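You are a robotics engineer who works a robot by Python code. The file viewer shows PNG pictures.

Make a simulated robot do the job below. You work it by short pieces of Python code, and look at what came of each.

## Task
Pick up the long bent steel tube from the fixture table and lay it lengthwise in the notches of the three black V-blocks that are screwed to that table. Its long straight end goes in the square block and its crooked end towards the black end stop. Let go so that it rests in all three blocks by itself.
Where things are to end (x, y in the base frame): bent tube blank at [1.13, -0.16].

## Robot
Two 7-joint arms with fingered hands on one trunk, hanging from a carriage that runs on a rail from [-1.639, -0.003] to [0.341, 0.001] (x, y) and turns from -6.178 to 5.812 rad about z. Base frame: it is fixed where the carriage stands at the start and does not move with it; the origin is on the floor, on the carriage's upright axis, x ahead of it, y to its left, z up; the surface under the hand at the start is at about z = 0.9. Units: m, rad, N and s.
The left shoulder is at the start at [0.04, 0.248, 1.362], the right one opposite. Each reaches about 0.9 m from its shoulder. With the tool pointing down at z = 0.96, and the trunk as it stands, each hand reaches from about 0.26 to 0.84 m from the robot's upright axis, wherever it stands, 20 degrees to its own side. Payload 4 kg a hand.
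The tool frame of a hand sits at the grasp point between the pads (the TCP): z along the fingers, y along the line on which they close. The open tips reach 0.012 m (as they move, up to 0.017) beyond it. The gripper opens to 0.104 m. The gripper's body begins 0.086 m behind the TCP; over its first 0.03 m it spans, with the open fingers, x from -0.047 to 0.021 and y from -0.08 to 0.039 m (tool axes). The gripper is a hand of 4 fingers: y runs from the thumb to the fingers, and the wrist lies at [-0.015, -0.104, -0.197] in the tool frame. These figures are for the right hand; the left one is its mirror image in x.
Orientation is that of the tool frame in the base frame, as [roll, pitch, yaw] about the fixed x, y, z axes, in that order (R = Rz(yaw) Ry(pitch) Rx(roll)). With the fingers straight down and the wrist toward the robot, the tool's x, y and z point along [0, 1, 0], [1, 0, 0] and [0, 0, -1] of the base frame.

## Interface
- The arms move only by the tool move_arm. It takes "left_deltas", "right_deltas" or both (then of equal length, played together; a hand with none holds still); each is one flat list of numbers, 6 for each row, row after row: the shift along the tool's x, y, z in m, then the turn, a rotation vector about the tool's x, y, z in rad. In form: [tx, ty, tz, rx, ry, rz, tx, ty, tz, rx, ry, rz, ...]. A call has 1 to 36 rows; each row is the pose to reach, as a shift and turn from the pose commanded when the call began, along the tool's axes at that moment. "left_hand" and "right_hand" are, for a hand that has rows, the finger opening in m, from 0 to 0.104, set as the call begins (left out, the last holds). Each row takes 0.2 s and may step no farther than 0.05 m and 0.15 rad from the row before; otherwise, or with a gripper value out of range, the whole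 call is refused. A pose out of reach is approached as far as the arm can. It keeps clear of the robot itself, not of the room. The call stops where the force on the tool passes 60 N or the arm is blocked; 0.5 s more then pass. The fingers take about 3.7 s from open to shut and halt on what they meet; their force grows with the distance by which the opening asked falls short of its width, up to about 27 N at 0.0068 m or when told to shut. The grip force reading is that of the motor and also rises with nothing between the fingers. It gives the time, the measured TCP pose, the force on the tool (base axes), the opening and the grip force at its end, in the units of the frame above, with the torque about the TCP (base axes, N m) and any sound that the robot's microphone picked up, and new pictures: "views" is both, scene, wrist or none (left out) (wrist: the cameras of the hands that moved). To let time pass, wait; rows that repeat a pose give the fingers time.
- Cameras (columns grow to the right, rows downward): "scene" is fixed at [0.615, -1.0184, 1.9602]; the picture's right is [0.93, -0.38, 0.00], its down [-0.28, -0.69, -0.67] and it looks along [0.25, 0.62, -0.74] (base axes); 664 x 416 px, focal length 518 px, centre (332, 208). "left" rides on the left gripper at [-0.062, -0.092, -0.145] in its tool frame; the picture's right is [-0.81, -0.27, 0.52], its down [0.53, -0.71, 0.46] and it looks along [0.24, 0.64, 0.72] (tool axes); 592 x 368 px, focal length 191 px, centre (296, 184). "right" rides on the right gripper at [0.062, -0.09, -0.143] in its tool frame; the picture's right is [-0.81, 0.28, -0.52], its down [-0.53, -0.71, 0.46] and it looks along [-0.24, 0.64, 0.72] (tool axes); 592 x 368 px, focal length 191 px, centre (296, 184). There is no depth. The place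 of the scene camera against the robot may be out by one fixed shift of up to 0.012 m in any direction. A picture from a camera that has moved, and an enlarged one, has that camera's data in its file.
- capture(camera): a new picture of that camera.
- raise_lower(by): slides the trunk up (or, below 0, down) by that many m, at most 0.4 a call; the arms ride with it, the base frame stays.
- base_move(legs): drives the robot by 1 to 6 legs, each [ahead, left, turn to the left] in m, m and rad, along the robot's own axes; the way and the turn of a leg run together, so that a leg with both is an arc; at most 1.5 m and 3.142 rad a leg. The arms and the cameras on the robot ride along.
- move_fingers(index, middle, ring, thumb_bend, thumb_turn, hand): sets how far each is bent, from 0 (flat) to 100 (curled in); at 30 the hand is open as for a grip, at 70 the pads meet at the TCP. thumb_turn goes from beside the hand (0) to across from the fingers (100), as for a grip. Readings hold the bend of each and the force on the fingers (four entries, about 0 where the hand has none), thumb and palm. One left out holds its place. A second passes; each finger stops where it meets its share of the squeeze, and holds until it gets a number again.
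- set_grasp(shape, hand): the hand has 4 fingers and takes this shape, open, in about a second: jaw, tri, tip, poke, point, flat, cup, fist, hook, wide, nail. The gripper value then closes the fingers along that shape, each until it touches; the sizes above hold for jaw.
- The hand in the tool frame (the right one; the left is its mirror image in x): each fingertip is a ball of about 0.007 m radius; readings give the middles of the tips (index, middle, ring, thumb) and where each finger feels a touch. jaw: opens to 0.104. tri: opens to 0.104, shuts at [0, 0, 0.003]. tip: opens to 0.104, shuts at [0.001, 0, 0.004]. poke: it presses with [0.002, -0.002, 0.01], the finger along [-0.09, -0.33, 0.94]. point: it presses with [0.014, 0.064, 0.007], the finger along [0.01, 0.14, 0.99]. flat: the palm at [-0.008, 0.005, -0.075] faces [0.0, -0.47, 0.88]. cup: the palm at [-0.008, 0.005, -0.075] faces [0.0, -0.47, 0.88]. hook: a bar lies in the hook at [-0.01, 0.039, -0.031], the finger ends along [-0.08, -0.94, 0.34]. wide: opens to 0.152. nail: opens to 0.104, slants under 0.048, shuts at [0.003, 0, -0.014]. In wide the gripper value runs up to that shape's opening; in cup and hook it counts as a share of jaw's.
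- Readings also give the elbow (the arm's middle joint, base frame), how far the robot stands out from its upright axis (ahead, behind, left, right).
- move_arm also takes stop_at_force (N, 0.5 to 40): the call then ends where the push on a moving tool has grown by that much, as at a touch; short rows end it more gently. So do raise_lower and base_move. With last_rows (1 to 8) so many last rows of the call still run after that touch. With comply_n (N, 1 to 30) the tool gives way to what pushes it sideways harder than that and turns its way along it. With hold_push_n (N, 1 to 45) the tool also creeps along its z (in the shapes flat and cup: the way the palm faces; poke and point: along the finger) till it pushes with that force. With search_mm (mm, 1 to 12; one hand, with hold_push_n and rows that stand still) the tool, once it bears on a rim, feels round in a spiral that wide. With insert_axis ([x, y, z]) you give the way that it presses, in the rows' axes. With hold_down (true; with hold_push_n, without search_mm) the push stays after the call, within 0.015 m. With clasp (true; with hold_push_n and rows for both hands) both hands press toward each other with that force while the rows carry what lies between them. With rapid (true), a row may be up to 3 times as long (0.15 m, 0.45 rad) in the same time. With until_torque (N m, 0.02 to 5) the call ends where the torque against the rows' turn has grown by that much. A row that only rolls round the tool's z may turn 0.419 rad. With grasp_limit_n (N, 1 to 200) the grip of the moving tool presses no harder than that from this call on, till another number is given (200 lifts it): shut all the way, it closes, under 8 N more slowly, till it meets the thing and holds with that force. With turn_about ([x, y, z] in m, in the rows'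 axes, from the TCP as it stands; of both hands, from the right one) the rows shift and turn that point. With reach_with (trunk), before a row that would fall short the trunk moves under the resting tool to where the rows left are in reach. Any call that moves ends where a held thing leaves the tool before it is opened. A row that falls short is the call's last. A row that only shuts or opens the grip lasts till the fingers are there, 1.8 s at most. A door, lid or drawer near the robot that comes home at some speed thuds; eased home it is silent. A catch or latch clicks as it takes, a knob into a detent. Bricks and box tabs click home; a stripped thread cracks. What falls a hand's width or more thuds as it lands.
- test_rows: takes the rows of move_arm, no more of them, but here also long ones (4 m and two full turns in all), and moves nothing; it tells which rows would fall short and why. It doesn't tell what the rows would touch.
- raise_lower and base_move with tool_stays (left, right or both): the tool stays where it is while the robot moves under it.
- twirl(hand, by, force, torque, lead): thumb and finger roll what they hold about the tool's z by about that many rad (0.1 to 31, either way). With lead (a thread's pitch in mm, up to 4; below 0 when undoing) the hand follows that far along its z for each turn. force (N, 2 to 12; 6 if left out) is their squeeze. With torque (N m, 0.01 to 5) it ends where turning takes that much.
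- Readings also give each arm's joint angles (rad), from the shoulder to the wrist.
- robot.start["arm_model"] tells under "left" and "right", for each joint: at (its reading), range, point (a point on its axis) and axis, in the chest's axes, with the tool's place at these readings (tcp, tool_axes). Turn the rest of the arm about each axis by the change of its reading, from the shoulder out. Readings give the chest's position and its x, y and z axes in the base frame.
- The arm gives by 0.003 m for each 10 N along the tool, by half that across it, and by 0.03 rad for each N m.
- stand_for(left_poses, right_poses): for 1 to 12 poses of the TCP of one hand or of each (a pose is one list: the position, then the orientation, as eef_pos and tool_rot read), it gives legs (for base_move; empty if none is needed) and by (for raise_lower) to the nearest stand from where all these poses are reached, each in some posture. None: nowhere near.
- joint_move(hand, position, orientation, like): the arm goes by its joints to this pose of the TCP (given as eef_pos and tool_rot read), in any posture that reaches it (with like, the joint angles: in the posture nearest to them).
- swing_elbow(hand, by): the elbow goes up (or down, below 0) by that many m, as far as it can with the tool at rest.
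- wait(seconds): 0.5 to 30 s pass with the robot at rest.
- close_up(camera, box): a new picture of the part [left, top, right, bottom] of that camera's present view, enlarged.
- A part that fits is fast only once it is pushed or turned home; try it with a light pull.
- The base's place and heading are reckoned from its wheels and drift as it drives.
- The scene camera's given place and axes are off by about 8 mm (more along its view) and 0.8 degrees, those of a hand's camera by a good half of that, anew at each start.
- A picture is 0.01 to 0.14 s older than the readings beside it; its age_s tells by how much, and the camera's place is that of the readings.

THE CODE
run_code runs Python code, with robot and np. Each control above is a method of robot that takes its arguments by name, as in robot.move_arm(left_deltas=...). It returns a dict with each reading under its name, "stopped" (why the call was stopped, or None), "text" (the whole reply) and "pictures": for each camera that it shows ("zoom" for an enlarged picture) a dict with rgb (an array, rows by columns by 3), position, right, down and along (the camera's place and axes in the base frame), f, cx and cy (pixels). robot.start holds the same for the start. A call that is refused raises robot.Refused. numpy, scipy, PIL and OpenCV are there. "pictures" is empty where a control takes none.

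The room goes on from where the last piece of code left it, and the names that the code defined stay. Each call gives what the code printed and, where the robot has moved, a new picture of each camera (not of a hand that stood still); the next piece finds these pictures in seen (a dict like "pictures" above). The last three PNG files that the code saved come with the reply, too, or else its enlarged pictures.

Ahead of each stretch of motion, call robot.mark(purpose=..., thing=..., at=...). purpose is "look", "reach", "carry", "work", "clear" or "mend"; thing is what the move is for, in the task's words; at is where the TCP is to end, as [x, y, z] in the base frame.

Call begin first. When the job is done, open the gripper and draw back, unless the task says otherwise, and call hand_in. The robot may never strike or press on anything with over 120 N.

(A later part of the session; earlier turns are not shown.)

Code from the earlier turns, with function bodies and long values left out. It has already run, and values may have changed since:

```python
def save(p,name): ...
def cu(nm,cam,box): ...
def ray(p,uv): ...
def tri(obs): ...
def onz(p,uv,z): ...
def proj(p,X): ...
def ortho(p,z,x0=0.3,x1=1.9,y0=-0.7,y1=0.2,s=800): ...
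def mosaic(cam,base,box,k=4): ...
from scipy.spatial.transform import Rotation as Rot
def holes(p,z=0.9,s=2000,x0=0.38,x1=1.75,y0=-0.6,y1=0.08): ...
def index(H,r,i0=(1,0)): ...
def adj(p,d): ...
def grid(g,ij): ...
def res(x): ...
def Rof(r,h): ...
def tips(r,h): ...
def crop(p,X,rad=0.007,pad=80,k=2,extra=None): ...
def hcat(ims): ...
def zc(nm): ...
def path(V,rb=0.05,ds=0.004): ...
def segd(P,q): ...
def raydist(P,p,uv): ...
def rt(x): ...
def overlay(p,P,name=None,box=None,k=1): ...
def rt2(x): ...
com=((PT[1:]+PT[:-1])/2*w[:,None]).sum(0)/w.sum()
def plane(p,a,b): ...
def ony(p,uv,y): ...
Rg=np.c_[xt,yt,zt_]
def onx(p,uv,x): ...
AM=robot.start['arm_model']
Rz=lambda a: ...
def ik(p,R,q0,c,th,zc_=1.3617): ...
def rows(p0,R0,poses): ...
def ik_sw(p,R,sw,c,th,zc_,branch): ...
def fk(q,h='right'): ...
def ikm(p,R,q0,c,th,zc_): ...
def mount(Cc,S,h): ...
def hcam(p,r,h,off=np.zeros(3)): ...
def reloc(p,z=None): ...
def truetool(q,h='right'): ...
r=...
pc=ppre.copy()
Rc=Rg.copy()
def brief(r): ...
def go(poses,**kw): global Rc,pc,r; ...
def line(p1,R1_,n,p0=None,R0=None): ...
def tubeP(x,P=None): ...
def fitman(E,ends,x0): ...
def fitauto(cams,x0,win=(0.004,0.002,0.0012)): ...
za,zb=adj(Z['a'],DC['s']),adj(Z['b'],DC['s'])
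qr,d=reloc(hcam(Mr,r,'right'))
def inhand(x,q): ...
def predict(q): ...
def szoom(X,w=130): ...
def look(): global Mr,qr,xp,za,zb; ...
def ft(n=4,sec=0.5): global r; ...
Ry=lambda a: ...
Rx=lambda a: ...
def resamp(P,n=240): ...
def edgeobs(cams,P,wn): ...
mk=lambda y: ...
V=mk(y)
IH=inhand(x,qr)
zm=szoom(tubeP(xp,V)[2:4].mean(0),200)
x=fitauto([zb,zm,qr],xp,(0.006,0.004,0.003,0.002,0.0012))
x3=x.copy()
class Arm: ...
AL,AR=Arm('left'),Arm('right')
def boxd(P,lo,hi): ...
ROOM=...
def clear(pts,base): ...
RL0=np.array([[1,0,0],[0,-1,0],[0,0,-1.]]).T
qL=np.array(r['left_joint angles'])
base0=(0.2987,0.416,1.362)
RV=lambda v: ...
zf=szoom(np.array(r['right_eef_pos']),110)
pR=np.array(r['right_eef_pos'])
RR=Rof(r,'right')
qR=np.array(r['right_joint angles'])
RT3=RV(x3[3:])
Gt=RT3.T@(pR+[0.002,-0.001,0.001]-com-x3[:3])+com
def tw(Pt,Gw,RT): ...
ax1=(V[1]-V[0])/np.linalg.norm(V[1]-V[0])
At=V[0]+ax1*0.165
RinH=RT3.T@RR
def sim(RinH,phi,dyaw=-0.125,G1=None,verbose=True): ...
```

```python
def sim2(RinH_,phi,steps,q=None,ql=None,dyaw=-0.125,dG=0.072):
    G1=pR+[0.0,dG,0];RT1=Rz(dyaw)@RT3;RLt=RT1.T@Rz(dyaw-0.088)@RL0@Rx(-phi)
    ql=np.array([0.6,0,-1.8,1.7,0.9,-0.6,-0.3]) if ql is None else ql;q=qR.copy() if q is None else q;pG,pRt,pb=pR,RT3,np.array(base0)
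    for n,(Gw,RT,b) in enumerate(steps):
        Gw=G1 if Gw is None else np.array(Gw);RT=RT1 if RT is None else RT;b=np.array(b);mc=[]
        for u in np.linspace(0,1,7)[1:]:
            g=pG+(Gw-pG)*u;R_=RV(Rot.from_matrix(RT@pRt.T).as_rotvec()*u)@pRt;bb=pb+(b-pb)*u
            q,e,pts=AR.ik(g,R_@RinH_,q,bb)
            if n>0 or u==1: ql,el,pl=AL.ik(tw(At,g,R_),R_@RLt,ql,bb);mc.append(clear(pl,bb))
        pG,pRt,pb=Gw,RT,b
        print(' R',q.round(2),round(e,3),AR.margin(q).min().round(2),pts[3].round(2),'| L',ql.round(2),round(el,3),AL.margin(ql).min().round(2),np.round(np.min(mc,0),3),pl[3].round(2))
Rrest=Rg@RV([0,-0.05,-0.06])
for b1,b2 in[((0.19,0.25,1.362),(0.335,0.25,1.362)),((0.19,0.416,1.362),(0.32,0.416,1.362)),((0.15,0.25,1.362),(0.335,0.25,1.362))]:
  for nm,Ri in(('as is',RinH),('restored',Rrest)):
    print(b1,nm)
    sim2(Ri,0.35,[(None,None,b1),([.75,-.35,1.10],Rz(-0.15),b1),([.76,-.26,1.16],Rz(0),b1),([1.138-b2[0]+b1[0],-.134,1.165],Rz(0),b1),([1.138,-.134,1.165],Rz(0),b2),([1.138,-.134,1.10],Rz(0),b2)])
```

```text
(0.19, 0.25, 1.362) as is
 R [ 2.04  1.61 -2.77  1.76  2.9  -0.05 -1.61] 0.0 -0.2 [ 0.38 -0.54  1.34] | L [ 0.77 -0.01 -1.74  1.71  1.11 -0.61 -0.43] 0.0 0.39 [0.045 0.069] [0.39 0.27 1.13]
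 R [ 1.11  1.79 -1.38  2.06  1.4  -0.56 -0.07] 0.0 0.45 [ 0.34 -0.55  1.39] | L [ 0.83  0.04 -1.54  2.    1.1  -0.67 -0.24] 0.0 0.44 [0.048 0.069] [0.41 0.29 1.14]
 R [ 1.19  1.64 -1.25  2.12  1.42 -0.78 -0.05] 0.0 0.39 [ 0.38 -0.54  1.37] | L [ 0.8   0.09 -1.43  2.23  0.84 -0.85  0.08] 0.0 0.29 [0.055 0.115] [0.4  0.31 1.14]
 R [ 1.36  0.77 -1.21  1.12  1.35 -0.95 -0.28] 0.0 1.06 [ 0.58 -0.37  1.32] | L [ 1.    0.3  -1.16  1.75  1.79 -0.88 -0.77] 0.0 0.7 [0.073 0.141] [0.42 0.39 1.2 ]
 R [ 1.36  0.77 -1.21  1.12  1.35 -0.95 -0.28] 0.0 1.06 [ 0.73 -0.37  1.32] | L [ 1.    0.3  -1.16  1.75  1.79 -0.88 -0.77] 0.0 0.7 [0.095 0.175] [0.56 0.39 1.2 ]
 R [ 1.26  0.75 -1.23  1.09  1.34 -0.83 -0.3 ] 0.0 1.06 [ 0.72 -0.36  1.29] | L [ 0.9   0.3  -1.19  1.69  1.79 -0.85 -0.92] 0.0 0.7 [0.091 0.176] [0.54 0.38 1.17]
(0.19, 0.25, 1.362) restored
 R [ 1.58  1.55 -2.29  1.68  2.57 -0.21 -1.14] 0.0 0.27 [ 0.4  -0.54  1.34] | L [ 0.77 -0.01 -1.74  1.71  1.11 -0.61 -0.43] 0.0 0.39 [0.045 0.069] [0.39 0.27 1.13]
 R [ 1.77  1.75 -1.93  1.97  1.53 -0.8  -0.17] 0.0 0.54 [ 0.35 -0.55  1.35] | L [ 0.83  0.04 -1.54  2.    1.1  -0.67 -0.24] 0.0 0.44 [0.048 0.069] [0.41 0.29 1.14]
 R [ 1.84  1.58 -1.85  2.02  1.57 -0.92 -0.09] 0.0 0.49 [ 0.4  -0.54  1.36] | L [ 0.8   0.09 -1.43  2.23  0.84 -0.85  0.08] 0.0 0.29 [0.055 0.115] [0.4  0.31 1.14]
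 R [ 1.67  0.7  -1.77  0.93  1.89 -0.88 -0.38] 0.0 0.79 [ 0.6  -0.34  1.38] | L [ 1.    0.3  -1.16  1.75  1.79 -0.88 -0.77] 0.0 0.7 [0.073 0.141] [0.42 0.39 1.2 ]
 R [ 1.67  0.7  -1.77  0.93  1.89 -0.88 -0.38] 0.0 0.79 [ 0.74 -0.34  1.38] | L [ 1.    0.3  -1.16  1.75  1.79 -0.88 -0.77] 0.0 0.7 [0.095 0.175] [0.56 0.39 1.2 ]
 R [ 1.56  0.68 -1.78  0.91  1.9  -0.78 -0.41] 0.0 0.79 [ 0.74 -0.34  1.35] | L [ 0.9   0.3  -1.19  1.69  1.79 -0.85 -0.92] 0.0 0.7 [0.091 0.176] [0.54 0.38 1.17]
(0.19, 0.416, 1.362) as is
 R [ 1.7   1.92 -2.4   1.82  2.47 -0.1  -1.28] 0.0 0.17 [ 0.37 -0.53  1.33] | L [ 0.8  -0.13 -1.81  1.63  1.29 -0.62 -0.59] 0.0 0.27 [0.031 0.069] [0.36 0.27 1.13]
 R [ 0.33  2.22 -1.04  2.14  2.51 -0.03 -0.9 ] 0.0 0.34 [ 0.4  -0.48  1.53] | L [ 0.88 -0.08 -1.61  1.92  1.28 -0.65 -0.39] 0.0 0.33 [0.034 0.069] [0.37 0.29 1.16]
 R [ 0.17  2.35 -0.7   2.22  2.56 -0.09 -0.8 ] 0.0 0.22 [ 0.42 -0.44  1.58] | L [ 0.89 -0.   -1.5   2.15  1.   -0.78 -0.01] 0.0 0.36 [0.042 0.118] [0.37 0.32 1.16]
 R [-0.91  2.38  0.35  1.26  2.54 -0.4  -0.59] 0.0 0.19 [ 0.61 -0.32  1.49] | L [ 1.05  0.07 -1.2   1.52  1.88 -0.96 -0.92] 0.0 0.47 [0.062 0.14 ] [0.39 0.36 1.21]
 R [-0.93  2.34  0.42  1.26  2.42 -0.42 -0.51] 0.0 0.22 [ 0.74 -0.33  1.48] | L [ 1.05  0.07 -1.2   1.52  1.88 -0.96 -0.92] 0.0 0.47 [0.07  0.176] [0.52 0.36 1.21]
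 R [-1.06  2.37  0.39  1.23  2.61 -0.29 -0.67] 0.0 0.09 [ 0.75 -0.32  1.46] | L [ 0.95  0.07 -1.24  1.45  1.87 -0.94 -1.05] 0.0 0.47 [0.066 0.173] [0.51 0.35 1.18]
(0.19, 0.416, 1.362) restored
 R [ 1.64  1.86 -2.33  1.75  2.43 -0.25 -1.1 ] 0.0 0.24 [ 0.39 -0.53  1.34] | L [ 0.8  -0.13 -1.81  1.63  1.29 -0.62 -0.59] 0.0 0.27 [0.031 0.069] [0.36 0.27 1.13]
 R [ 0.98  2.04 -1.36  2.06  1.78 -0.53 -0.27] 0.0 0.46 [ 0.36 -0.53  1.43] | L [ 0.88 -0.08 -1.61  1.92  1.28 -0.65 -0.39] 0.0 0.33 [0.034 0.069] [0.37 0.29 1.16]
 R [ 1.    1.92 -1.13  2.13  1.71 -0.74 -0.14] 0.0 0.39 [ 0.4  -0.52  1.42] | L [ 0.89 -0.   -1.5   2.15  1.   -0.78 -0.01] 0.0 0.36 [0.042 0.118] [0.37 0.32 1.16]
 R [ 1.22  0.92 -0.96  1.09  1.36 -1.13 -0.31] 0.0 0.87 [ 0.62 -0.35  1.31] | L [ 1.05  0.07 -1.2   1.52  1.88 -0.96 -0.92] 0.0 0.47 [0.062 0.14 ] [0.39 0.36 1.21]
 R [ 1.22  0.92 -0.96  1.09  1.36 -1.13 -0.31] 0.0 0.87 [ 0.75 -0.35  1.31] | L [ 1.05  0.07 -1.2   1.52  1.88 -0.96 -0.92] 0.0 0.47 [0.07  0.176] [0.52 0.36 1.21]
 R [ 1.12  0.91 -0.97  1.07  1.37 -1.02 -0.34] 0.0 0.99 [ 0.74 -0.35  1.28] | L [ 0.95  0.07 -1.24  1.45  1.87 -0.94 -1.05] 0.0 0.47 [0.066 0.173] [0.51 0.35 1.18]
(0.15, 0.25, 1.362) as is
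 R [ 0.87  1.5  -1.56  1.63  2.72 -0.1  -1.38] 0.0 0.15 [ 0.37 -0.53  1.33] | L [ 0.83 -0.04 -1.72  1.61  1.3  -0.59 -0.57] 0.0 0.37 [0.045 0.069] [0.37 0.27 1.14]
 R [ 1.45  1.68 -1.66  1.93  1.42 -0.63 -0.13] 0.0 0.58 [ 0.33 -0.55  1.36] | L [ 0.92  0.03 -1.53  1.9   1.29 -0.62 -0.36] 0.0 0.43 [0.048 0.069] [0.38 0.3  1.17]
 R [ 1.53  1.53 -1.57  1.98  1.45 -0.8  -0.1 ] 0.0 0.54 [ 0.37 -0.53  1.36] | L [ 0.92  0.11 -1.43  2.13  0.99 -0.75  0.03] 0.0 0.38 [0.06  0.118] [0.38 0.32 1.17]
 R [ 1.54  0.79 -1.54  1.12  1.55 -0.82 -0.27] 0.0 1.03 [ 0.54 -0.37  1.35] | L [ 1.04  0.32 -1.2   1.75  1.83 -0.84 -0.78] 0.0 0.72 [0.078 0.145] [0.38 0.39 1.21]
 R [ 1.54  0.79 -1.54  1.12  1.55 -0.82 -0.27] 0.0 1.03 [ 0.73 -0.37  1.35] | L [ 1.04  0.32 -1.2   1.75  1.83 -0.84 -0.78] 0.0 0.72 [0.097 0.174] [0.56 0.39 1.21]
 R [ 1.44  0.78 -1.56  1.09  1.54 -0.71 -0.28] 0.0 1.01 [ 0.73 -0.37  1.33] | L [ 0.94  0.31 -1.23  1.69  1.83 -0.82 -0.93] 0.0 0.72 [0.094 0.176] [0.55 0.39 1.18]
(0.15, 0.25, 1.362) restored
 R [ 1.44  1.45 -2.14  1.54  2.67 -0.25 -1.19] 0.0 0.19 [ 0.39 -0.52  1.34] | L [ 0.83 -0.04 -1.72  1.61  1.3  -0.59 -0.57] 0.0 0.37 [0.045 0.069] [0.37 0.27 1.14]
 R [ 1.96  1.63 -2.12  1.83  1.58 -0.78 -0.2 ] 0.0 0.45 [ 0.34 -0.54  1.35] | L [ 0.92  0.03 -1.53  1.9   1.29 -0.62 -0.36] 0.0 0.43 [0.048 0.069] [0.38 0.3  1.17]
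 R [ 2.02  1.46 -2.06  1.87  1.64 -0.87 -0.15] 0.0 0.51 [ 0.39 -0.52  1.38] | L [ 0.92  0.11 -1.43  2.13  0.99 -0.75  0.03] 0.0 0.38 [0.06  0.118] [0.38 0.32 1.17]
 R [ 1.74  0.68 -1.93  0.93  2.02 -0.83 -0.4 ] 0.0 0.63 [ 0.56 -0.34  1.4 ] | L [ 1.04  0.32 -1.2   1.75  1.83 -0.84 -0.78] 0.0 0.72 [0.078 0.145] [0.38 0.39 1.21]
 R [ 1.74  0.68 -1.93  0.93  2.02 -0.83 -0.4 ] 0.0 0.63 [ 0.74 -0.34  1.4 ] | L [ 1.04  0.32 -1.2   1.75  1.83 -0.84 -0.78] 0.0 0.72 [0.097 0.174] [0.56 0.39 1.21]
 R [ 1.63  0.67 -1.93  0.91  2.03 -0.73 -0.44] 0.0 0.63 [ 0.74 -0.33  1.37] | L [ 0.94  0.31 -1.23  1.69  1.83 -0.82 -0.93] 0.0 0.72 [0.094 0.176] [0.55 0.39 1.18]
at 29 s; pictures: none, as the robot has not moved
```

```python
Rrest=Rg@RV([-0.10,-0.03,-0.075])
for b1,dy in[((0.17,0.28,1.362),-0.09),((0.15,0.25,1.362),-0.09),((0.15,0.25,1.362),-0.07)]:
    b2=(0.33,b1[1],1.362);print(b1,dy)
    sim2(Rrest,0.35,[(None,None,base0),(None,None,b1),([.755,-.36,1.10],Rz(-0.12),b1),([.76,-.26,1.16],Rz(0),b1),([1.138-b2[0]+b1[0],-.134,1.165],Rz(0),b1),([1.138,-.134,1.165],Rz(0),b2),([1.138,-.134,1.10],Rz(0),b2)],dyaw=dy,dG=-dy*0.6)
    print(tw(At,pR+[0,-dy*.6,0],Rz(dy)@RT3))
```

```text
(0.17, 0.28, 1.362) -0.09
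 R [ 1.73  2.29 -2.4   1.91  2.43 -0.41 -1.42] 0.0 0.17 [ 0.37 -0.52  1.31] | L [ 0.54 -0.12 -1.88  1.79  0.75 -0.71 -0.24] 0.0 0.29 [0.021 0.075] [0.4  0.25 1.08]
 R [ 1.27  1.56 -2.03  1.55  3.23 -0.35 -1.8 ] 0.0 -0.36 [ 0.39 -0.53  1.34] | L [ 0.73 -0.12 -1.71  1.58  1.12 -0.63 -0.46] 0.0 0.28 [0.023 0.076] [0.36 0.24 1.12]
 R [ 1.44  1.77 -1.66  1.88  1.78 -0.64 -0.42] 0.0 0.63 [ 0.33 -0.55  1.36] | L [ 0.81 -0.05 -1.52  1.89  1.13 -0.69 -0.29] 0.0 0.35 [0.032 0.077] [0.38 0.27 1.14]
 R [ 1.5   1.63 -1.54  1.99  1.66 -0.79 -0.2 ] 0.0 0.53 [ 0.38 -0.54  1.36] | L [ 0.81  0.07 -1.41  2.17  0.94 -0.83 -0.01] 0.0 0.35 [0.046 0.116] [0.37 0.31 1.14]
 R [ 1.51  0.81 -1.49  1.03  1.74 -0.86 -0.38] 0.0 0.99 [ 0.57 -0.37  1.35] | L [ 0.98  0.24 -1.13  1.7   1.78 -0.93 -0.8 ] 0.0 0.64 [0.069 0.143] [0.39 0.38 1.19]
 R [ 1.51  0.81 -1.49  1.03  1.74 -0.86 -0.38] 0.0 0.99 [ 0.73 -0.37  1.35] | L [ 0.98  0.24 -1.13  1.7   1.78 -0.93 -0.8 ] 0.0 0.64 [0.088 0.174] [0.55 0.38 1.19]
 R [ 1.41  0.79 -1.5   0.99  1.76 -0.76 -0.44] 0.0 0.96 [ 0.73 -0.36  1.32] | L [ 0.88  0.24 -1.16  1.64  1.77 -0.9  -0.94] 0.0 0.65 [0.084 0.176] [0.53 0.37 1.17]
[ 0.3677 -0.267   0.9508]
(0.15, 0.25, 1.362) -0.09
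 R [ 1.73  2.29 -2.4   1.91  2.43 -0.41 -1.42] 0.0 0.17 [ 0.37 -0.52  1.31] | L [ 0.54 -0.12 -1.88  1.79  0.75 -0.71 -0.24] 0.0 0.29 [0.021 0.075] [0.4  0.25 1.08]
 R [ 0.52  1.46 -1.18  1.47  2.89 -0.37 -1.52] 0.0 -0.03 [ 0.37 -0.53  1.31] | L [ 0.75 -0.11 -1.68  1.55  1.18 -0.62 -0.5 ] 0.0 0.29 [0.023 0.076] [0.35 0.24 1.13]
 R [ 0.72  1.68 -0.98  1.79  1.88 -0.59 -0.46] 0.0 0.72 [ 0.34 -0.54  1.38] | L [ 0.84 -0.03 -1.49  1.85  1.18 -0.67 -0.33] 0.0 0.37 [0.035 0.077] [0.37 0.27 1.15]
 R [ 0.82  1.51 -0.83  1.89  1.64 -0.83 -0.22] 0.0 0.62 [ 0.37 -0.53  1.35] | L [ 0.85  0.1  -1.39  2.13  0.98 -0.8  -0.02] 0.0 0.38 [0.05  0.119] [0.37 0.31 1.15]
 R [ 1.23  0.66 -0.89  0.98  1.33 -1.08 -0.41] 0.0 0.92 [ 0.55 -0.34  1.29] | L [ 0.98  0.28 -1.13  1.73  1.78 -0.91 -0.78] 0.0 0.69 [0.073 0.145] [0.38 0.38 1.2 ]
 R [ 1.23  0.66 -0.89  0.98  1.33 -1.08 -0.41] 0.0 0.92 [ 0.73 -0.34  1.29] | L [ 0.98  0.28 -1.13  1.73  1.78 -0.91 -0.78] 0.0 0.69 [0.092 0.174] [0.56 0.38 1.2 ]
 R [ 1.14  0.65 -0.89  0.94  1.33 -0.98 -0.47] 0.0 0.91 [ 0.72 -0.34  1.26] | L [ 0.88  0.28 -1.16  1.67  1.77 -0.87 -0.92] 0.0 0.69 [0.089 0.176] [0.54 0.38 1.17]
[ 0.3677 -0.267   0.9508]
(0.15, 0.25, 1.362) -0.07
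 R [ 1.74  2.29 -2.39  1.88  2.43 -0.47 -1.44] 0.0 0.18 [ 0.36 -0.52  1.31] | L [ 0.49 -0.16 -1.88  1.74  0.7  -0.72 -0.22] 0.0 0.24 [0.01 0.08] [0.4  0.23 1.08]
 R [ 0.53  1.46 -1.18  1.43  2.91 -0.43 -1.55] 0.0 -0.05 [ 0.37 -0.53  1.31] | L [ 0.68 -0.16 -1.64  1.5   1.1  -0.66 -0.5 ] 0.0 0.24 [0.012 0.082] [0.34 0.22 1.12]
 R [ 0.67  1.68 -0.94  1.79  1.88 -0.58 -0.46] 0.0 0.72 [ 0.34 -0.54  1.38] | L [ 0.77 -0.04 -1.45  1.85  1.16 -0.73 -0.36] 0.0 0.36 [0.027 0.082] [0.36 0.27 1.13]
 R [ 0.77  1.51 -0.78  1.89  1.64 -0.84 -0.22] 0.0 0.62 [ 0.37 -0.53  1.35] | L [ 0.78  0.08 -1.35  2.13  0.98 -0.85 -0.07] 0.0 0.38 [0.046 0.119] [0.36 0.31 1.14]
 R [ 1.22  0.66 -0.85  0.98  1.3  -1.1  -0.42] 0.0 0.91 [ 0.55 -0.34  1.29] | L [ 0.93  0.26 -1.07  1.73  1.73 -0.96 -0.77] 0.0 0.66 [0.069 0.145] [0.37 0.37 1.18]
 R [ 1.22  0.66 -0.85  0.98  1.3  -1.1  -0.42] 0.0 0.91 [ 0.73 -0.34  1.29] | L [ 0.93  0.26 -1.07  1.73  1.73 -0.96 -0.77] 0.0 0.66 [0.088 0.174] [0.55 0.37 1.18]
 R [ 1.12  0.64 -0.85  0.94  1.31 -0.99 -0.47] 0.0 0.91 [ 0.72 -0.34  1.26] | L [ 0.84  0.26 -1.11  1.67  1.72 -0.92 -0.91] 0.0 0.66 [0.085 0.175] [0.53 0.37 1.16]
[ 0.3656 -0.2866  0.9508]
at 29 s; pictures: none, as the robot has not moved
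```

```python
pL=np.array(r['left_eef_pos']);RL=Rof(r,'left')
Rrest=Rg@RV([-0.04,-0.03,-0.075])
def plan(b1,c2,dyaw,sA,phi,zup=0.0):
    At=V[0]+ax1*sA;G1=pR+[0.0,-dyaw*0.6,zup];RT1=Rz(dyaw)@RT3;RLt=RT1.T@Rz(dyaw-0.088)@RL0@Rx(-phi)
    A=tw(At,G1,RT1);RA=RT1@RLt;b2=(c2,b1[1],1.362)
    pl1=Rz(b1[1]-0.416)@(pL-[0.2987,0,0])+[b1[0],0,0];Rl1=Rz(b1[1]-0.416)@RL
    Rm=RV(Rot.from_matrix(RA@Rl1.T).as_rotvec()*0.6)@Rl1
    S_=[(base0,(G1,RT1@Rrest),(pL,RL)),(b1,(G1,RT1@Rrest),(pl1,Rl1)),(b1,(G1,RT1@Rrest),(np.array([0.45,-0.05,1.14]),Rm)),(b1,(G1,RT1@Rrest),(A-RA[:,2]*0.07,RA)),(b1,(G1,RT1@Rrest),(A,RA))]
    for Gw,RT,b in[([.755,-.35,1.10],Rz(-0.13),b1),([.77,-.26,1.16],Rz(0),b1),([.87,-.18,1.165],Rz(0),b1),([1.138-c2+b1[0],-.134,1.165],Rz(0),b1),([1.138,-.134,1.10],Rz(0),b2)]:
        S_.append((b,(np.array(Gw),RT@Rrest),(tw(At,np.array(Gw),RT),RT@RLt)))
    return S_
def tocur(b,p,R):
    D=Rz(0.416-b[1]);return D@(p-[b[0],0,b[2]])+[0.2987,0,1.362],D@R
def report(S_,show=False):
    t=robot.test_rows(right_deltas=rows(pc,Rc,[tocur(b,*a) for b,a,_ in S_]),left_deltas=rows(pL,RL,[tocur(b,*a) for b,_,a in S_]))
    print('   ',[ln[:170] for ln in t['text'].split('\n') if 'fingertips' not in ln])
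    q=qR.copy();ql=qL.copy();pr=(base0,(pR,RR),(pL,RL));out=[]
    for cur in S_:
        for u in np.linspace(0,1,9)[1:]:
            bb=np.array(pr[0])+(np.array(cur[0])-pr[0])*u
            P=[(a[0]+(b[0]-a[0])*u,RV(Rot.from_matrix(b[1]@a[1].T).as_rotvec()*u)@a[1]) for a,b in zip(pr[1:],cur[1:])]
            q,e,pts=AR.ik(*P[0],q,bb,it=8);ql,el,pl=AL.ik(*P[1],ql,bb,it=8)
            cam=(P[1][0]+P[1][1]@[-0.062,-0.092,-0.145]-[bb[0],0,bb[2]])@Rz(bb[1])
            out.append([AR.margin(q).min(),-q[5],AL.margin(ql)[:5].min(),*clear(pl,bb),boxd(cam,[-.09,-.25,-.17],[.10,.25,.4])-0.035])
        if show:print(q.round(2),pts[3].round(2),ql.round(2),pl[3].round(2),np.round(out[-1],3))
        pr=cur
    print('    min Rmargin,|q6|,Lmargin,trunk,room,cam',np.min(out,0).round(3))
for c in(0.13,0.17,0.2):
    for th in(0.3,0.416):
        print(c,th);report(plan((c,th,1.362),0.33,-0.125,0.19,0.4))
```

```text
0.13 0.3
    ['right hand would fall short: row 2, 3 (row 2: joint 3, 5 at its end (1 is at the shoulder); short by 0.043 m and 0.017 rad; another posture of the arm reaches the last po']
    min Rmargin,|q6|,Lmargin,trunk,room,cam [-0.139  0.254  0.232  0.041  0.04   0.058]
0.13 0.416
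    ['every row is in reach']
    min Rmargin,|q6|,Lmargin,trunk,room,cam [-0.003  0.277  0.177  0.026  0.04   0.044]
0.17 0.3
    ['every row is in reach']
    min Rmargin,|q6|,Lmargin,trunk,room,cam [-0.067  0.242  0.037  0.03   0.039  0.02 ]
0.17 0.416
    ['every row is in reach']
    min Rmargin,|q6|,Lmargin,trunk,room,cam [0.104 0.275 0.177 0.032 0.04  0.008]
0.2 0.3
    ['every row is in reach']
    min Rmargin,|q6|,Lmargin,trunk,room,cam [ 0.093  0.227  0.043  0.036  0.034 -0.009]
0.2 0.416
    ['every row is in reach']
    min Rmargin,|q6|,Lmargin,trunk,room,cam [ 0.152  0.246 -0.042  0.02   0.039 -0.02 ]
at 29 s; pictures: scene
```

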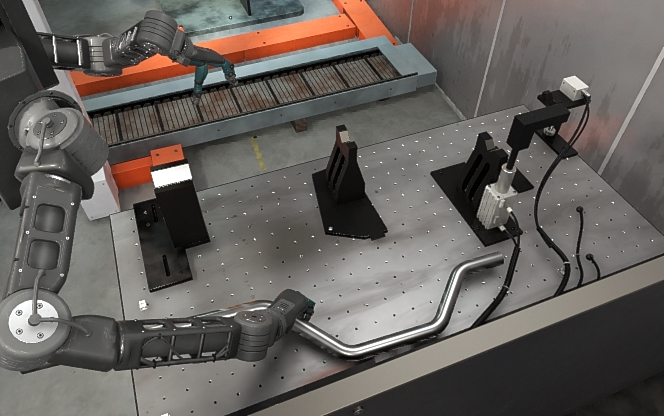

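```python
G1=pR+[0,0.075,0];RT1=Rz(-0.125)@RT3
robot.mark(purpose='carry',thing='long bent steel tube',at=[float(v) for v in G1])
go(line(G1,RT1@Rrest,14))
look()
xg=np.r_[tw(com,G1+[0.002,-0.001,0.001],RT1)-com,Rot.from_matrix(RT1).as_rotvec()]
def refit(xg,win=(0.008,0.005,0.003,0.002,0.0012),extra=[]):
    global x,za,zb,zm,IH
    W=tubeP(xg,V);za=szoom(W[0]+[0.12,0,0],170);zb=szoom((W[3]+W[5])/2,150);zm=szoom(W[2:4].mean(0),200)
    x=fitauto([za,zb,zm,qr]+extra,xg,win);print(tubeP(x,V));IH=inhand(x,qr);print('in hand',IH[0],Rot.from_matrix(IH[1]@Rg).as_rotvec())
    hcat([overlay(za,tubeP(x)),overlay(zb,tubeP(x))]).save('a.png');hcat([overlay(qr,tubeP(x),k=.4),overlay(zm,tubeP(x))]).save('b.png')
refit(xg)
```

```text
t 32.9 stopped None
  right_eef_pos [0.7455, -0.3561, 0.932]
  right_tool_rot [2.964, -0.11, 2.169]
  right_force [0.3, -0.8, -13.2]
  right_wrist_torque [-0.01, -0.08, -0.12]
  right_gripper_width 0.0172
  right_grip_force 27.3
  right_shape jaw
  right_bend [65.0, 65.0, 65.0, 58.0, 100.0]
  right_finger forces [14.3, 8.6, 2.4, 0.1, 26.2, 0.0]
  right_fingertips [[0.0031, 0.0131, 0.0042], [-0.0114, 0.0131, 0.0042], [-0.0299, 0.014, -0.0003], [-0.0027, -0.0246, 0.0035]]
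  right_touch [[0.0034, 0.0095, 0.0012], [-0.0118, 0.0093, 0.0023], [-0.0276, 0.008, -0.0009], [-0.0016, -0.0209, -0.0008]]
  right_joint angles [1.662, 2.225, -2.379, 1.991, 2.234, -0.297, -1.157]
  right_elbow [0.3793, -0.5293, 1.3239]
holes 72 rms 1.38 d [ 0.0007 -0.0012 -0.0007  0.0009 -0.     -0.0004]
pred [-0.0903  0.074   0.0179  0.3204  0.0541 -0.1712]
auto [-0.091   0.0743  0.02    0.1874 -0.0153 -0.1985] 494 0.0001
[[ 0.2164 -0.1914  0.953 ]
 [ 0.7114 -0.3057  0.9486]
 [ 0.8177 -0.4854  0.9187]
 [ 1.0276 -0.5275  0.918 ]
 [ 1.1519 -0.4369  0.9392]
 [ 1.2626 -0.4588  0.9389]]
in hand [-0.0069 -0.0022 -0.0067] [0.0476 0.0214 0.0871]
at 33 s; pictures: scene, right, a.png, b.png
```

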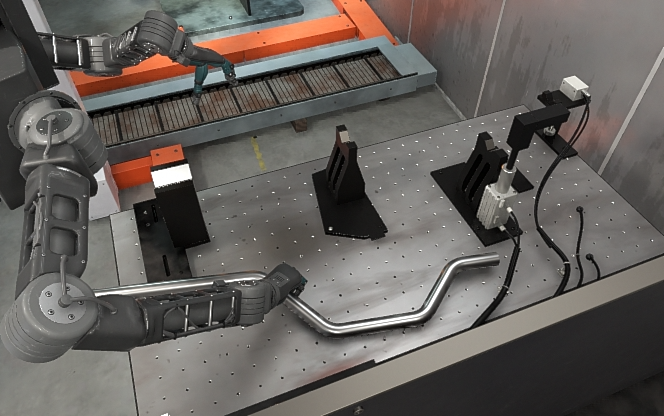

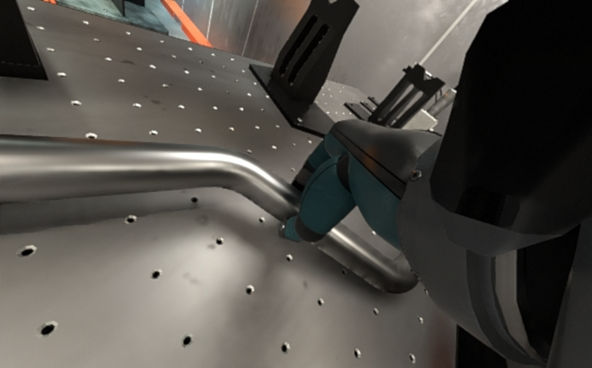

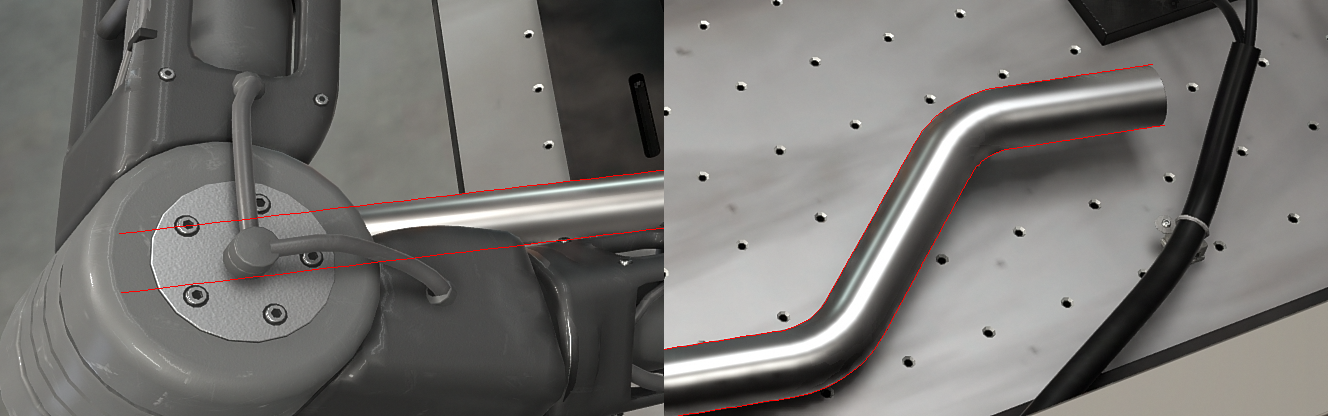

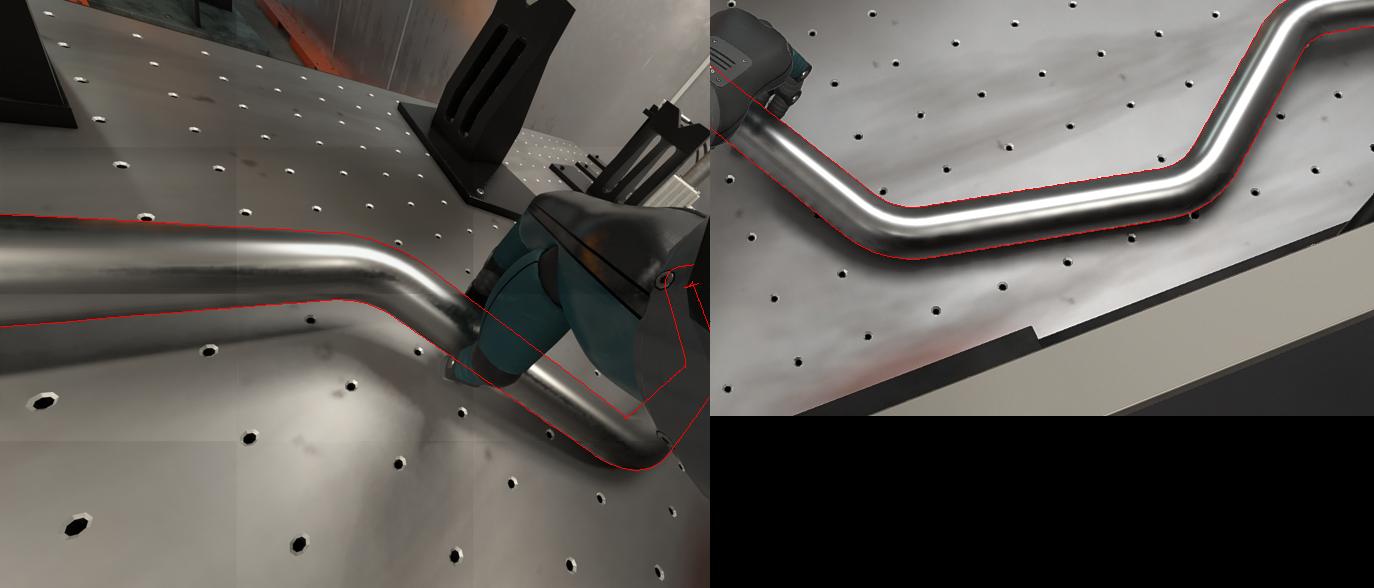

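```python
t=robot.test_rows(right_deltas=rows(pc,Rc,[(pc+[d,0,0],Rc) for d in(0.05,0.1,0.135,0.15)]));print(t['text'])
if 'every row' in t['text']:
    robot.mark(purpose='reach',thing='long straight end of the bent steel tube',at=[0.40,-0.234,0.951])
    r=robot.base_move(legs=[[-0.135*np.cos(0.414),0.135*np.sin(0.414),0.0]],tool_stays='right');print(r['text'])
    look();refit(x)
    print(truetool(qr)[0]-r['right_eef_pos'])
```

```text
every row is in reach
right fingertips at the last pose, as now bent (base frame): [[0.906, -0.346, 0.932], [0.914, -0.358, 0.93], [0.924, -0.373, 0.932], [0.877, -0.371, 0.926]]
time_s: 36.3
left_eef_pos: [0.6049, 0.1284, 1.1747]
left_tool_rot: [-3.141, 0.0, 1.987]
left_force: [0.0, -1.2, -0.2]
left_wrist_torque: [0.03, 0.01, -0.02]
left_gripper_width: 0.1038
left_grip_force: 0.1
left_shape: jaw
left_bend: [30.0, 30.0, 30.0, 30.0, 97.0]
left_finger forces: [0.1, 0.1, 0.1, 0.0, 0.0, 0.1]
left_fingertips: [[-0.0058, 0.0584, 0.0036], [0.0108, 0.059, 0.0042], [0.0274, 0.0595, 0.0003], [-0.0005, -0.0591, 0.0022]]
left_joint angles: [0.986, 0.108, -1.058, 1.958, 0.386, -2.009, 1.196]
left_elbow: [0.3565, 0.3635, 1.1948]
right_eef_pos: [0.746, -0.3564, 0.9339]
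right_tool_rot: [2.964, -0.111, 2.171]
right_force: [-0.5, 0.4, -13.7]
right_wrist_torque: [0.02, 0.0, -0.04]
right_gripper_width: 0.017
right_grip_force: 26.7
right_shape: jaw
right_bend: [66.0, 65.0, 65.0, 58.0, 100.0]
right_finger forces: [13.9, 7.8, 4.2, 0.1, 26.1, 0.0]
right_fingertips: [[0.0034, 0.0127, 0.0033], [-0.0113, 0.0129, 0.0045], [-0.0286, 0.0157, -0.0006], [-0.0028, -0.0247, 0.0028]]
right_touch: [[0.0028, 0.009, 0.0016], [-0.0106, 0.0095, 0.0013], [-0.0291, 0.0101, -0.0006], [-0.0032, -0.0215, -0.0006]]
right_joint angles: [1.948, 1.873, -2.545, 1.66, 2.377, -0.335, -1.091]
right_elbow: [0.3696, -0.5237, 1.3079]
trunk travel left (down, up): [-0.484, 0.279]
robot x, y, heading: [0.1676, -0.0025, 0.419]
stands out: [0.531, 0.1, 0.333, 0.679]
chest position: [0.1639, 0.0008, 1.3616]
chest axes: [[0.9145, 0.4047, -0.0005], [-0.4047, 0.9145, 0.0008], [0.0007, -0.0005, 1.0]]
holes 69 rms 1.37 d [ 0.0002 -0.0006 -0.0015  0.0015  0.0006 -0.0001]
pred [-0.0911  0.0746  0.0211  0.1887 -0.0138 -0.1962]
auto [-0.0897  0.0824  0.0137  0.0789 -0.0103 -0.2088] 273 0.0004
[[ 0.2197 -0.1769  0.9362]
 [ 0.7135 -0.2965  0.9361]
 [ 0.8175 -0.4796  0.9239]
 [ 1.027  -0.5238  0.9243]
 [ 1.1525 -0.4328  0.9337]
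 [ 1.263  -0.4558  0.9339]]
in hand [-0.0022  0.0018  0.0021] [ 0.1159 -0.0649  0.0958]
[-0.0009 -0.0034  0.0005]
at 36 s; pictures: scene, left, a.png, b.png
```

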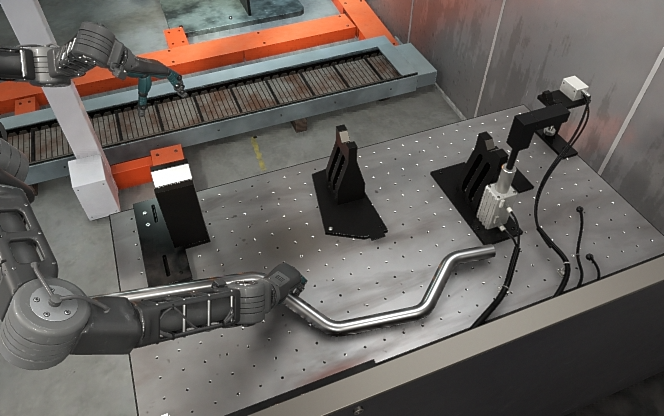

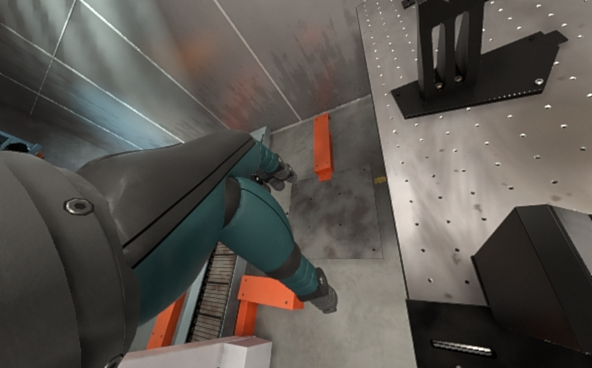

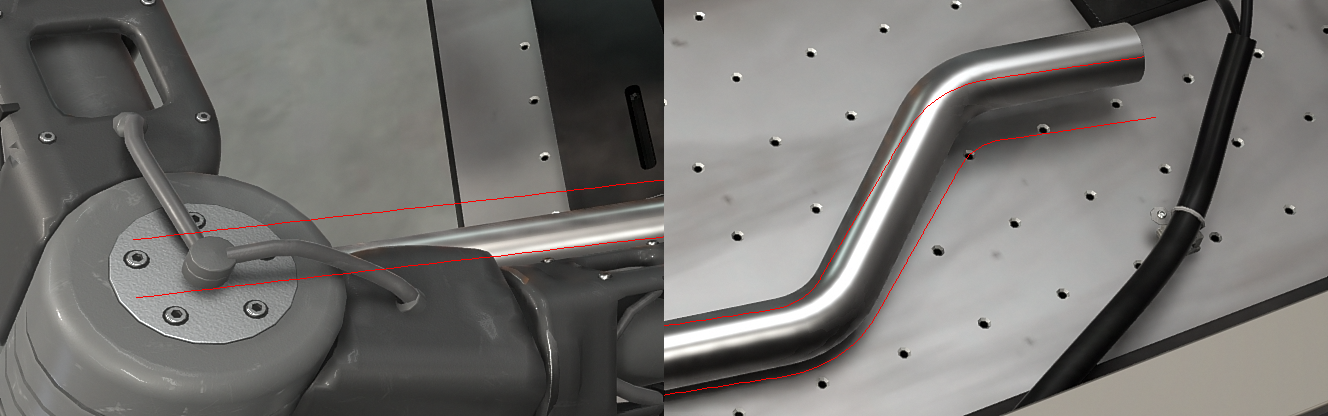

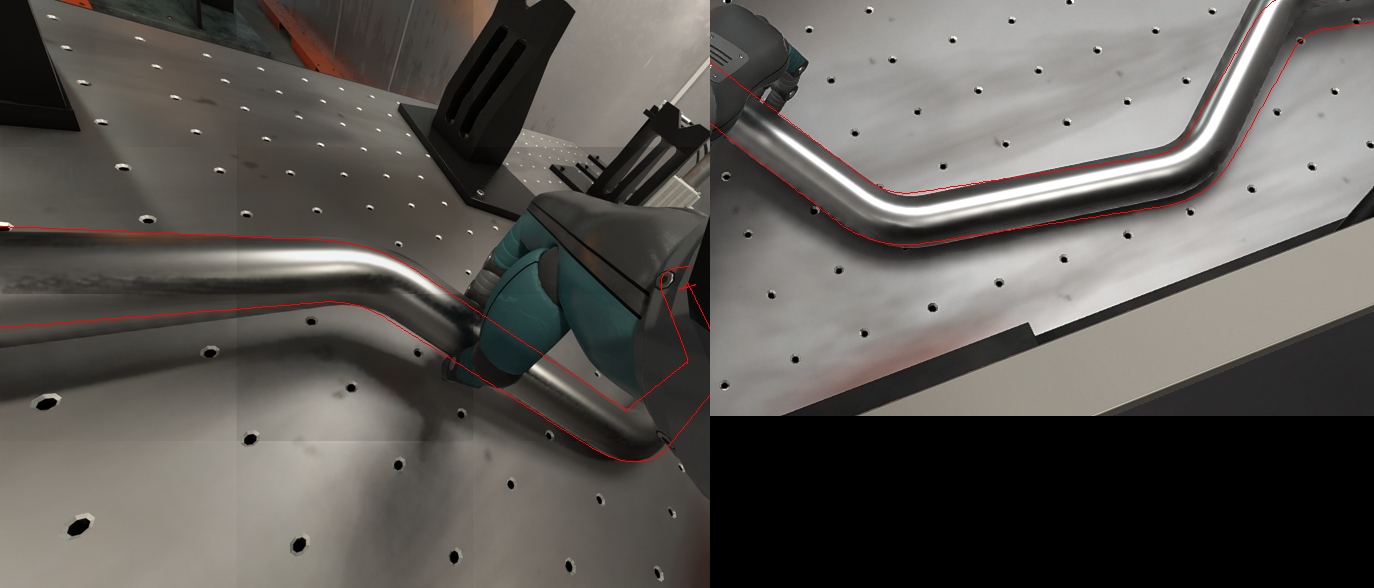

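```python
E=[(za,u) for u in[(400,237),(550,213),(650,199),(600,265)]]+[(zb,(u[0]-664,u[1])) for u in[(1050,39),(1050,99),(870,170),(932,185),(720,309),(720,371)]]+[(qr,np.array(u)/.4) for u in[(0,227),(0,345),(200,234),(200,319),(340,303),(620,460)]]
xm=fitman(E,[(zb,(1131-664,53),-1)],np.array([-0.091,0.0745,0.021,0.19,-0.014,-0.16]))
refit(xm,(0.003,0.002,0.0012))
```

```text
man [-0.0907  0.0729  0.0232  0.1769  0.0025 -0.1474] 0.0032
auto [-0.0909  0.0739  0.0211  0.1952 -0.0086 -0.1511] 493 0.00011
[[ 0.2087 -0.2174  0.9562]
 [ 0.7086 -0.3079  0.9502]
 [ 0.8233 -0.4821  0.9188]
 [ 1.035  -0.5141  0.9175]
 [ 1.1549 -0.4178  0.9392]
 [ 1.2665 -0.4344  0.9386]]
in hand [-0.0076 -0.0024 -0.0069] [0.0504 0.0336 0.043 ]
at 36 s; pictures: a.png, b.png
```

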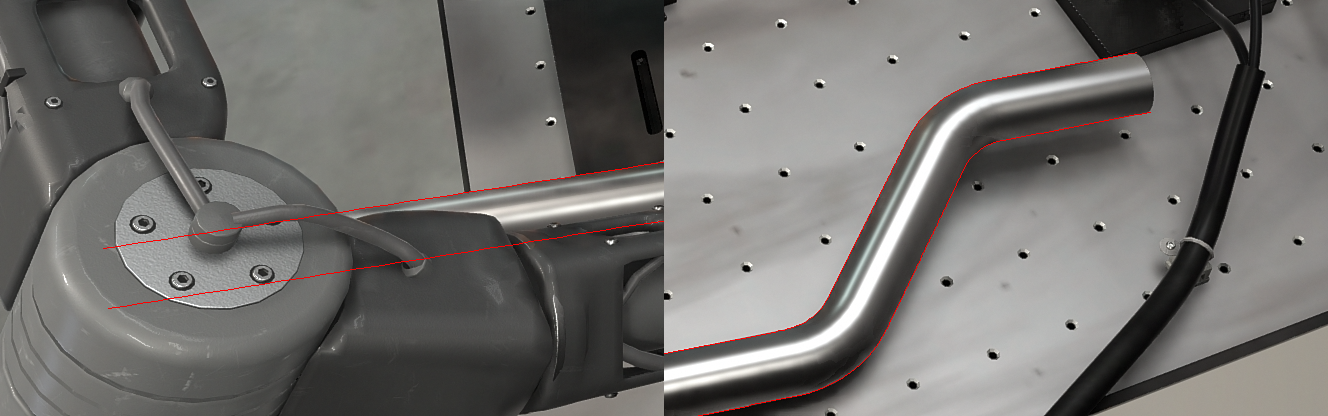

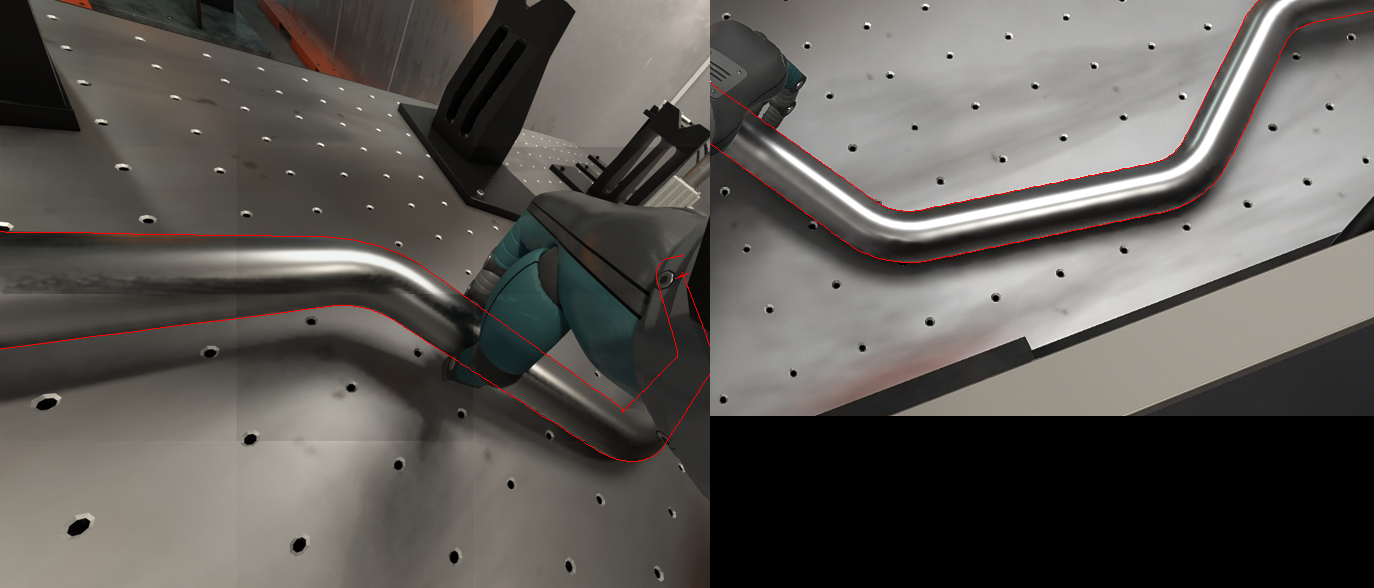

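```python
from scipy.interpolate import CubicSpline, PchipInterpolator
x5=x.copy();b1=(0.1639,0.4166,1.3616);WO=np.array([0.0025,-0.0005,0.001])
pL=np.array(r['left_eef_pos']);RL=Rof(r,'left');qR=np.array(r['right_joint angles'])
W=tubeP(x5,V);axw=(W[1]-W[0])/np.linalg.norm(W[1]-W[0]);sA=0.19;Aw=W[0]+axw*sA
zd=np.array([0,0,-1.]);zd-=axw*(zd@axw);zd/=np.linalg.norm(zd);RA=np.c_[axw,np.cross(zd,axw),zd]@Rx(-0.45)
Apre=Aw-WO-RA[:,2]*0.05
def ease(n): u=np.linspace(0,1,n+1)[1:];return u-np.sin(2*np.pi*u)/(2*np.pi)*0.6
cs=CubicSpline([0,0.5,0.85,1],[pL,[0.455,-0.04,1.155],Aw-WO-RA[:,2]*0.105+[0,0.01,0],Apre])
wv=Rot.from_matrix(RA@RL.T).as_rotvec();ru=PchipInterpolator([0,0.5,0.9,1],[0,0.58,0.98,1])
posL=[(cs(u),RV(wv*ru(u))@RL) for u in ease(30)]
HP=np.array([[xx,yy,zz] for xx in(-0.024,0.047) for yy,zz in((0.074,0.011),(-0.068,0.011),(0.07,-0.05),(0.04,-0.1),(-0.08,-0.1))]+[[-0.09,-0.09,-0.145]])
ql=qL.copy();prev=(pL,RL)
for i,(p,R) in enumerate(posL):
    ql,el,pl=AL.ik(p,R,ql,b1,it=10);Hh=HP@R.T+p
    if i%2:print(p.round(3),ql.round(2),AL.margin(ql).min().round(2),np.round(clear(pl,b1),3),'hand',round(min(boxd(Hh,*b).min() for b in ROOM),3),pl[3].round(2),round(np.linalg.norm(p-prev[0]),3),round(Rot.from_matrix(R@prev[1].T).magnitude(),3))
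    prev=(p,R)
print(robot.test_rows(left_deltas=rows(pL,RL,posL+[(Aw-WO,RA)]))['text'])
```

```text
[0.595 0.127 1.181] [ 1.08  0.19 -1.12  2.02  0.53 -1.94  1.26] 0.07 [0.085 0.252] hand 0.119 [0.35 0.39 1.22] 0.006 0.039
[0.583 0.123 1.187] [ 1.13  0.26 -1.16  2.09  0.62 -1.86  1.27] 0.15 [0.094 0.263] hand 0.124 [0.35 0.41 1.24] 0.008 0.05
[0.567 0.115 1.192] [ 1.14  0.31 -1.16  2.17  0.67 -1.78  1.23] 0.23 [0.1   0.275] hand 0.129 [0.34 0.43 1.24] 0.01 0.067
[0.546 0.1   1.196] [ 1.12  0.35 -1.15  2.25  0.7  -1.69  1.15] 0.26 [0.104 0.285] hand 0.125 [0.33 0.44 1.24] 0.014 0.087
[0.521 0.073 1.195] [ 1.09  0.38 -1.16  2.33  0.73 -1.57  1.05] 0.18 [0.106 0.288] hand 0.099 [0.32 0.45 1.23] 0.02 0.106
[0.494 0.035 1.185] [ 1.04  0.39 -1.2   2.38  0.74 -1.41  0.93] 0.14 [0.105 0.279] hand 0.076 [0.31 0.44 1.21] 0.025 0.12
[ 0.467 -0.014  1.167] [ 1.    0.36 -1.28  2.37  0.73 -1.24  0.77] 0.14 [0.1   0.253] hand 0.052 [0.31 0.43 1.2 ] 0.03 0.126
[ 0.444 -0.067  1.141] [ 0.97  0.3  -1.39  2.3   0.76 -1.04  0.58] 0.21 [0.092 0.214] hand 0.033 [0.32 0.41 1.18] 0.032 0.132
[ 0.425 -0.117  1.111] [ 0.98  0.21 -1.5   2.16  0.89 -0.83  0.29] 0.35 [0.082 0.164] hand 0.062 [0.33 0.39 1.18] 0.03 0.137
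[ 0.412 -0.159  1.081] [ 1.02  0.11 -1.61  2.    1.13 -0.65 -0.04] 0.51 [0.071 0.116] hand 0.084 [0.35 0.36 1.19] 0.025 0.108
[ 0.404 -0.189  1.055] [ 1.02  0.02 -1.68  1.85  1.36 -0.57 -0.35] 0.42 [0.06  0.081] hand 0.075 [0.36 0.33 1.19] 0.019 0.066
[ 0.4   -0.208  1.034] [ 0.99 -0.05 -1.71  1.75  1.48 -0.57 -0.54] 0.36 [0.051 0.062] hand 0.072 [0.36 0.31 1.18] 0.013 0.028
[ 0.398 -0.219  1.018] [ 0.95 -0.08 -1.72  1.69  1.52 -0.57 -0.64] 0.32 [0.045 0.053] hand 0.063 [0.36 0.3  1.17] 0.009 0.012
[ 0.398 -0.226  1.007] [ 0.93 -0.1  -1.73  1.64  1.55 -0.57 -0.7 ] 0.3 [0.041 0.048] hand 0.052 [0.36 0.29 1.17] 0.006 0.006
[ 0.398 -0.229  0.998] [ 0.91 -0.11 -1.74  1.61  1.57 -0.57 -0.74] 0.29 [0.039 0.045] hand 0.043 [0.35 0.28 1.16] 0.005 0.002
every row is in reach
left fingertips at the last pose, as now bent (base frame): [[0.38, -0.303, 0.976], [0.397, -0.307, 0.975], [0.414, -0.309, 0.979], [0.404, -0.2, 0.926]]
at 36 s; pictures: scene
```

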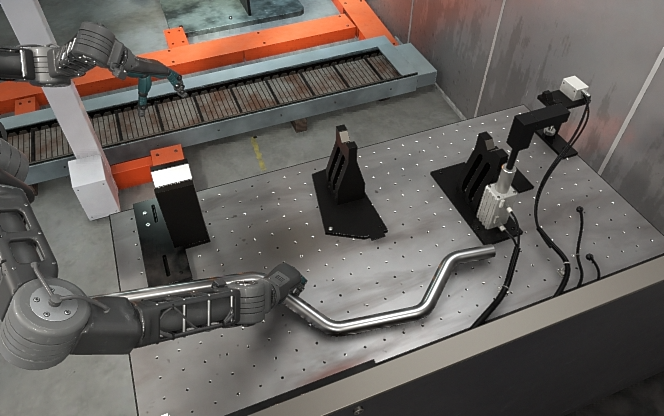

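```python
def brief(r):
    print('t',r['time_s'],'stopped',r['stopped'])
    for k in r:
        if (k.startswith(('right_','left_')) and not k.endswith(('shape','bend'))) or 'sound' in k or k=='chest position': print(' ',k,r[k])
robot.mark(purpose='reach',thing='long straight end of the bent steel tube',at=[float(v) for v in Aw-WO])
r=robot.move_arm(left_deltas=rows(pL,RL,posL),left_hand=0.07);brief(r)
pcl,Rcl=posL[-1]
Ml=mosaic('left',robot.capture(camera='left')['pictures']['left'],[148,0,592,368],k=4);ql_=hcam(Ml,r,'left')
overlay(ql_,tubeP(x5),'a.png',k=0.6)
```

```text
t 43.2 stopped None
  left_eef_pos [0.4002, -0.2294, 0.998]
  left_tool_rot [2.698, 0.011, -0.175]
  left_force [0.7, -0.2, 1.1]
  left_wrist_torque [0.02, 0.0, 0.01]
  left_gripper_width 0.0716
  left_grip_force 0.1
  left_finger forces [0.0, 0.1, 0.0, 0.0, 0.0, 0.1]
  left_fingertips [[-0.0065, 0.0419, 0.0036], [0.0116, 0.0416, 0.0043], [0.0274, 0.043, 0.0], [-0.0005, -0.0419, 0.0025]]
  left_joint angles [0.771, -0.098, -1.623, 1.613, 1.438, -0.703, -0.75]
  left_elbow [0.3297, 0.2734, 1.129]
  right_eef_pos [0.7458, -0.3573, 0.9338]
  right_tool_rot [2.965, -0.11, 2.174]
  right_force [0.1, 0.4, -11.8]
  right_wrist_torque [0.03, -0.02, 0.04]
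  right_gripper_width 0.0166
  right_grip_force 26.9
  right_finger forces [15.0, 6.7, 2.7, 0.0, 25.4, 0.1]
  right_fingertips [[0.0034, 0.0127, 0.0033], [-0.0123, 0.0149, 0.0049], [-0.0283, 0.0156, -0.0007], [-0.0023, -0.0248, 0.0028]]
  right_touch [[0.0031, 0.0099, 0.0015], [-0.0121, 0.0101, 0.0022], [-0.028, 0.0105, -0.0018], [-0.0027, -0.0212, -0.0011]]
  right_joint angles [1.946, 1.874, -2.541, 1.662, 2.375, -0.337, -1.093]
  right_elbow [0.3696, -0.5237, 1.3079]
  chest position [0.1638, 0.0008, 1.3616]
at 43 s; pictures: scene, left, a.png
```

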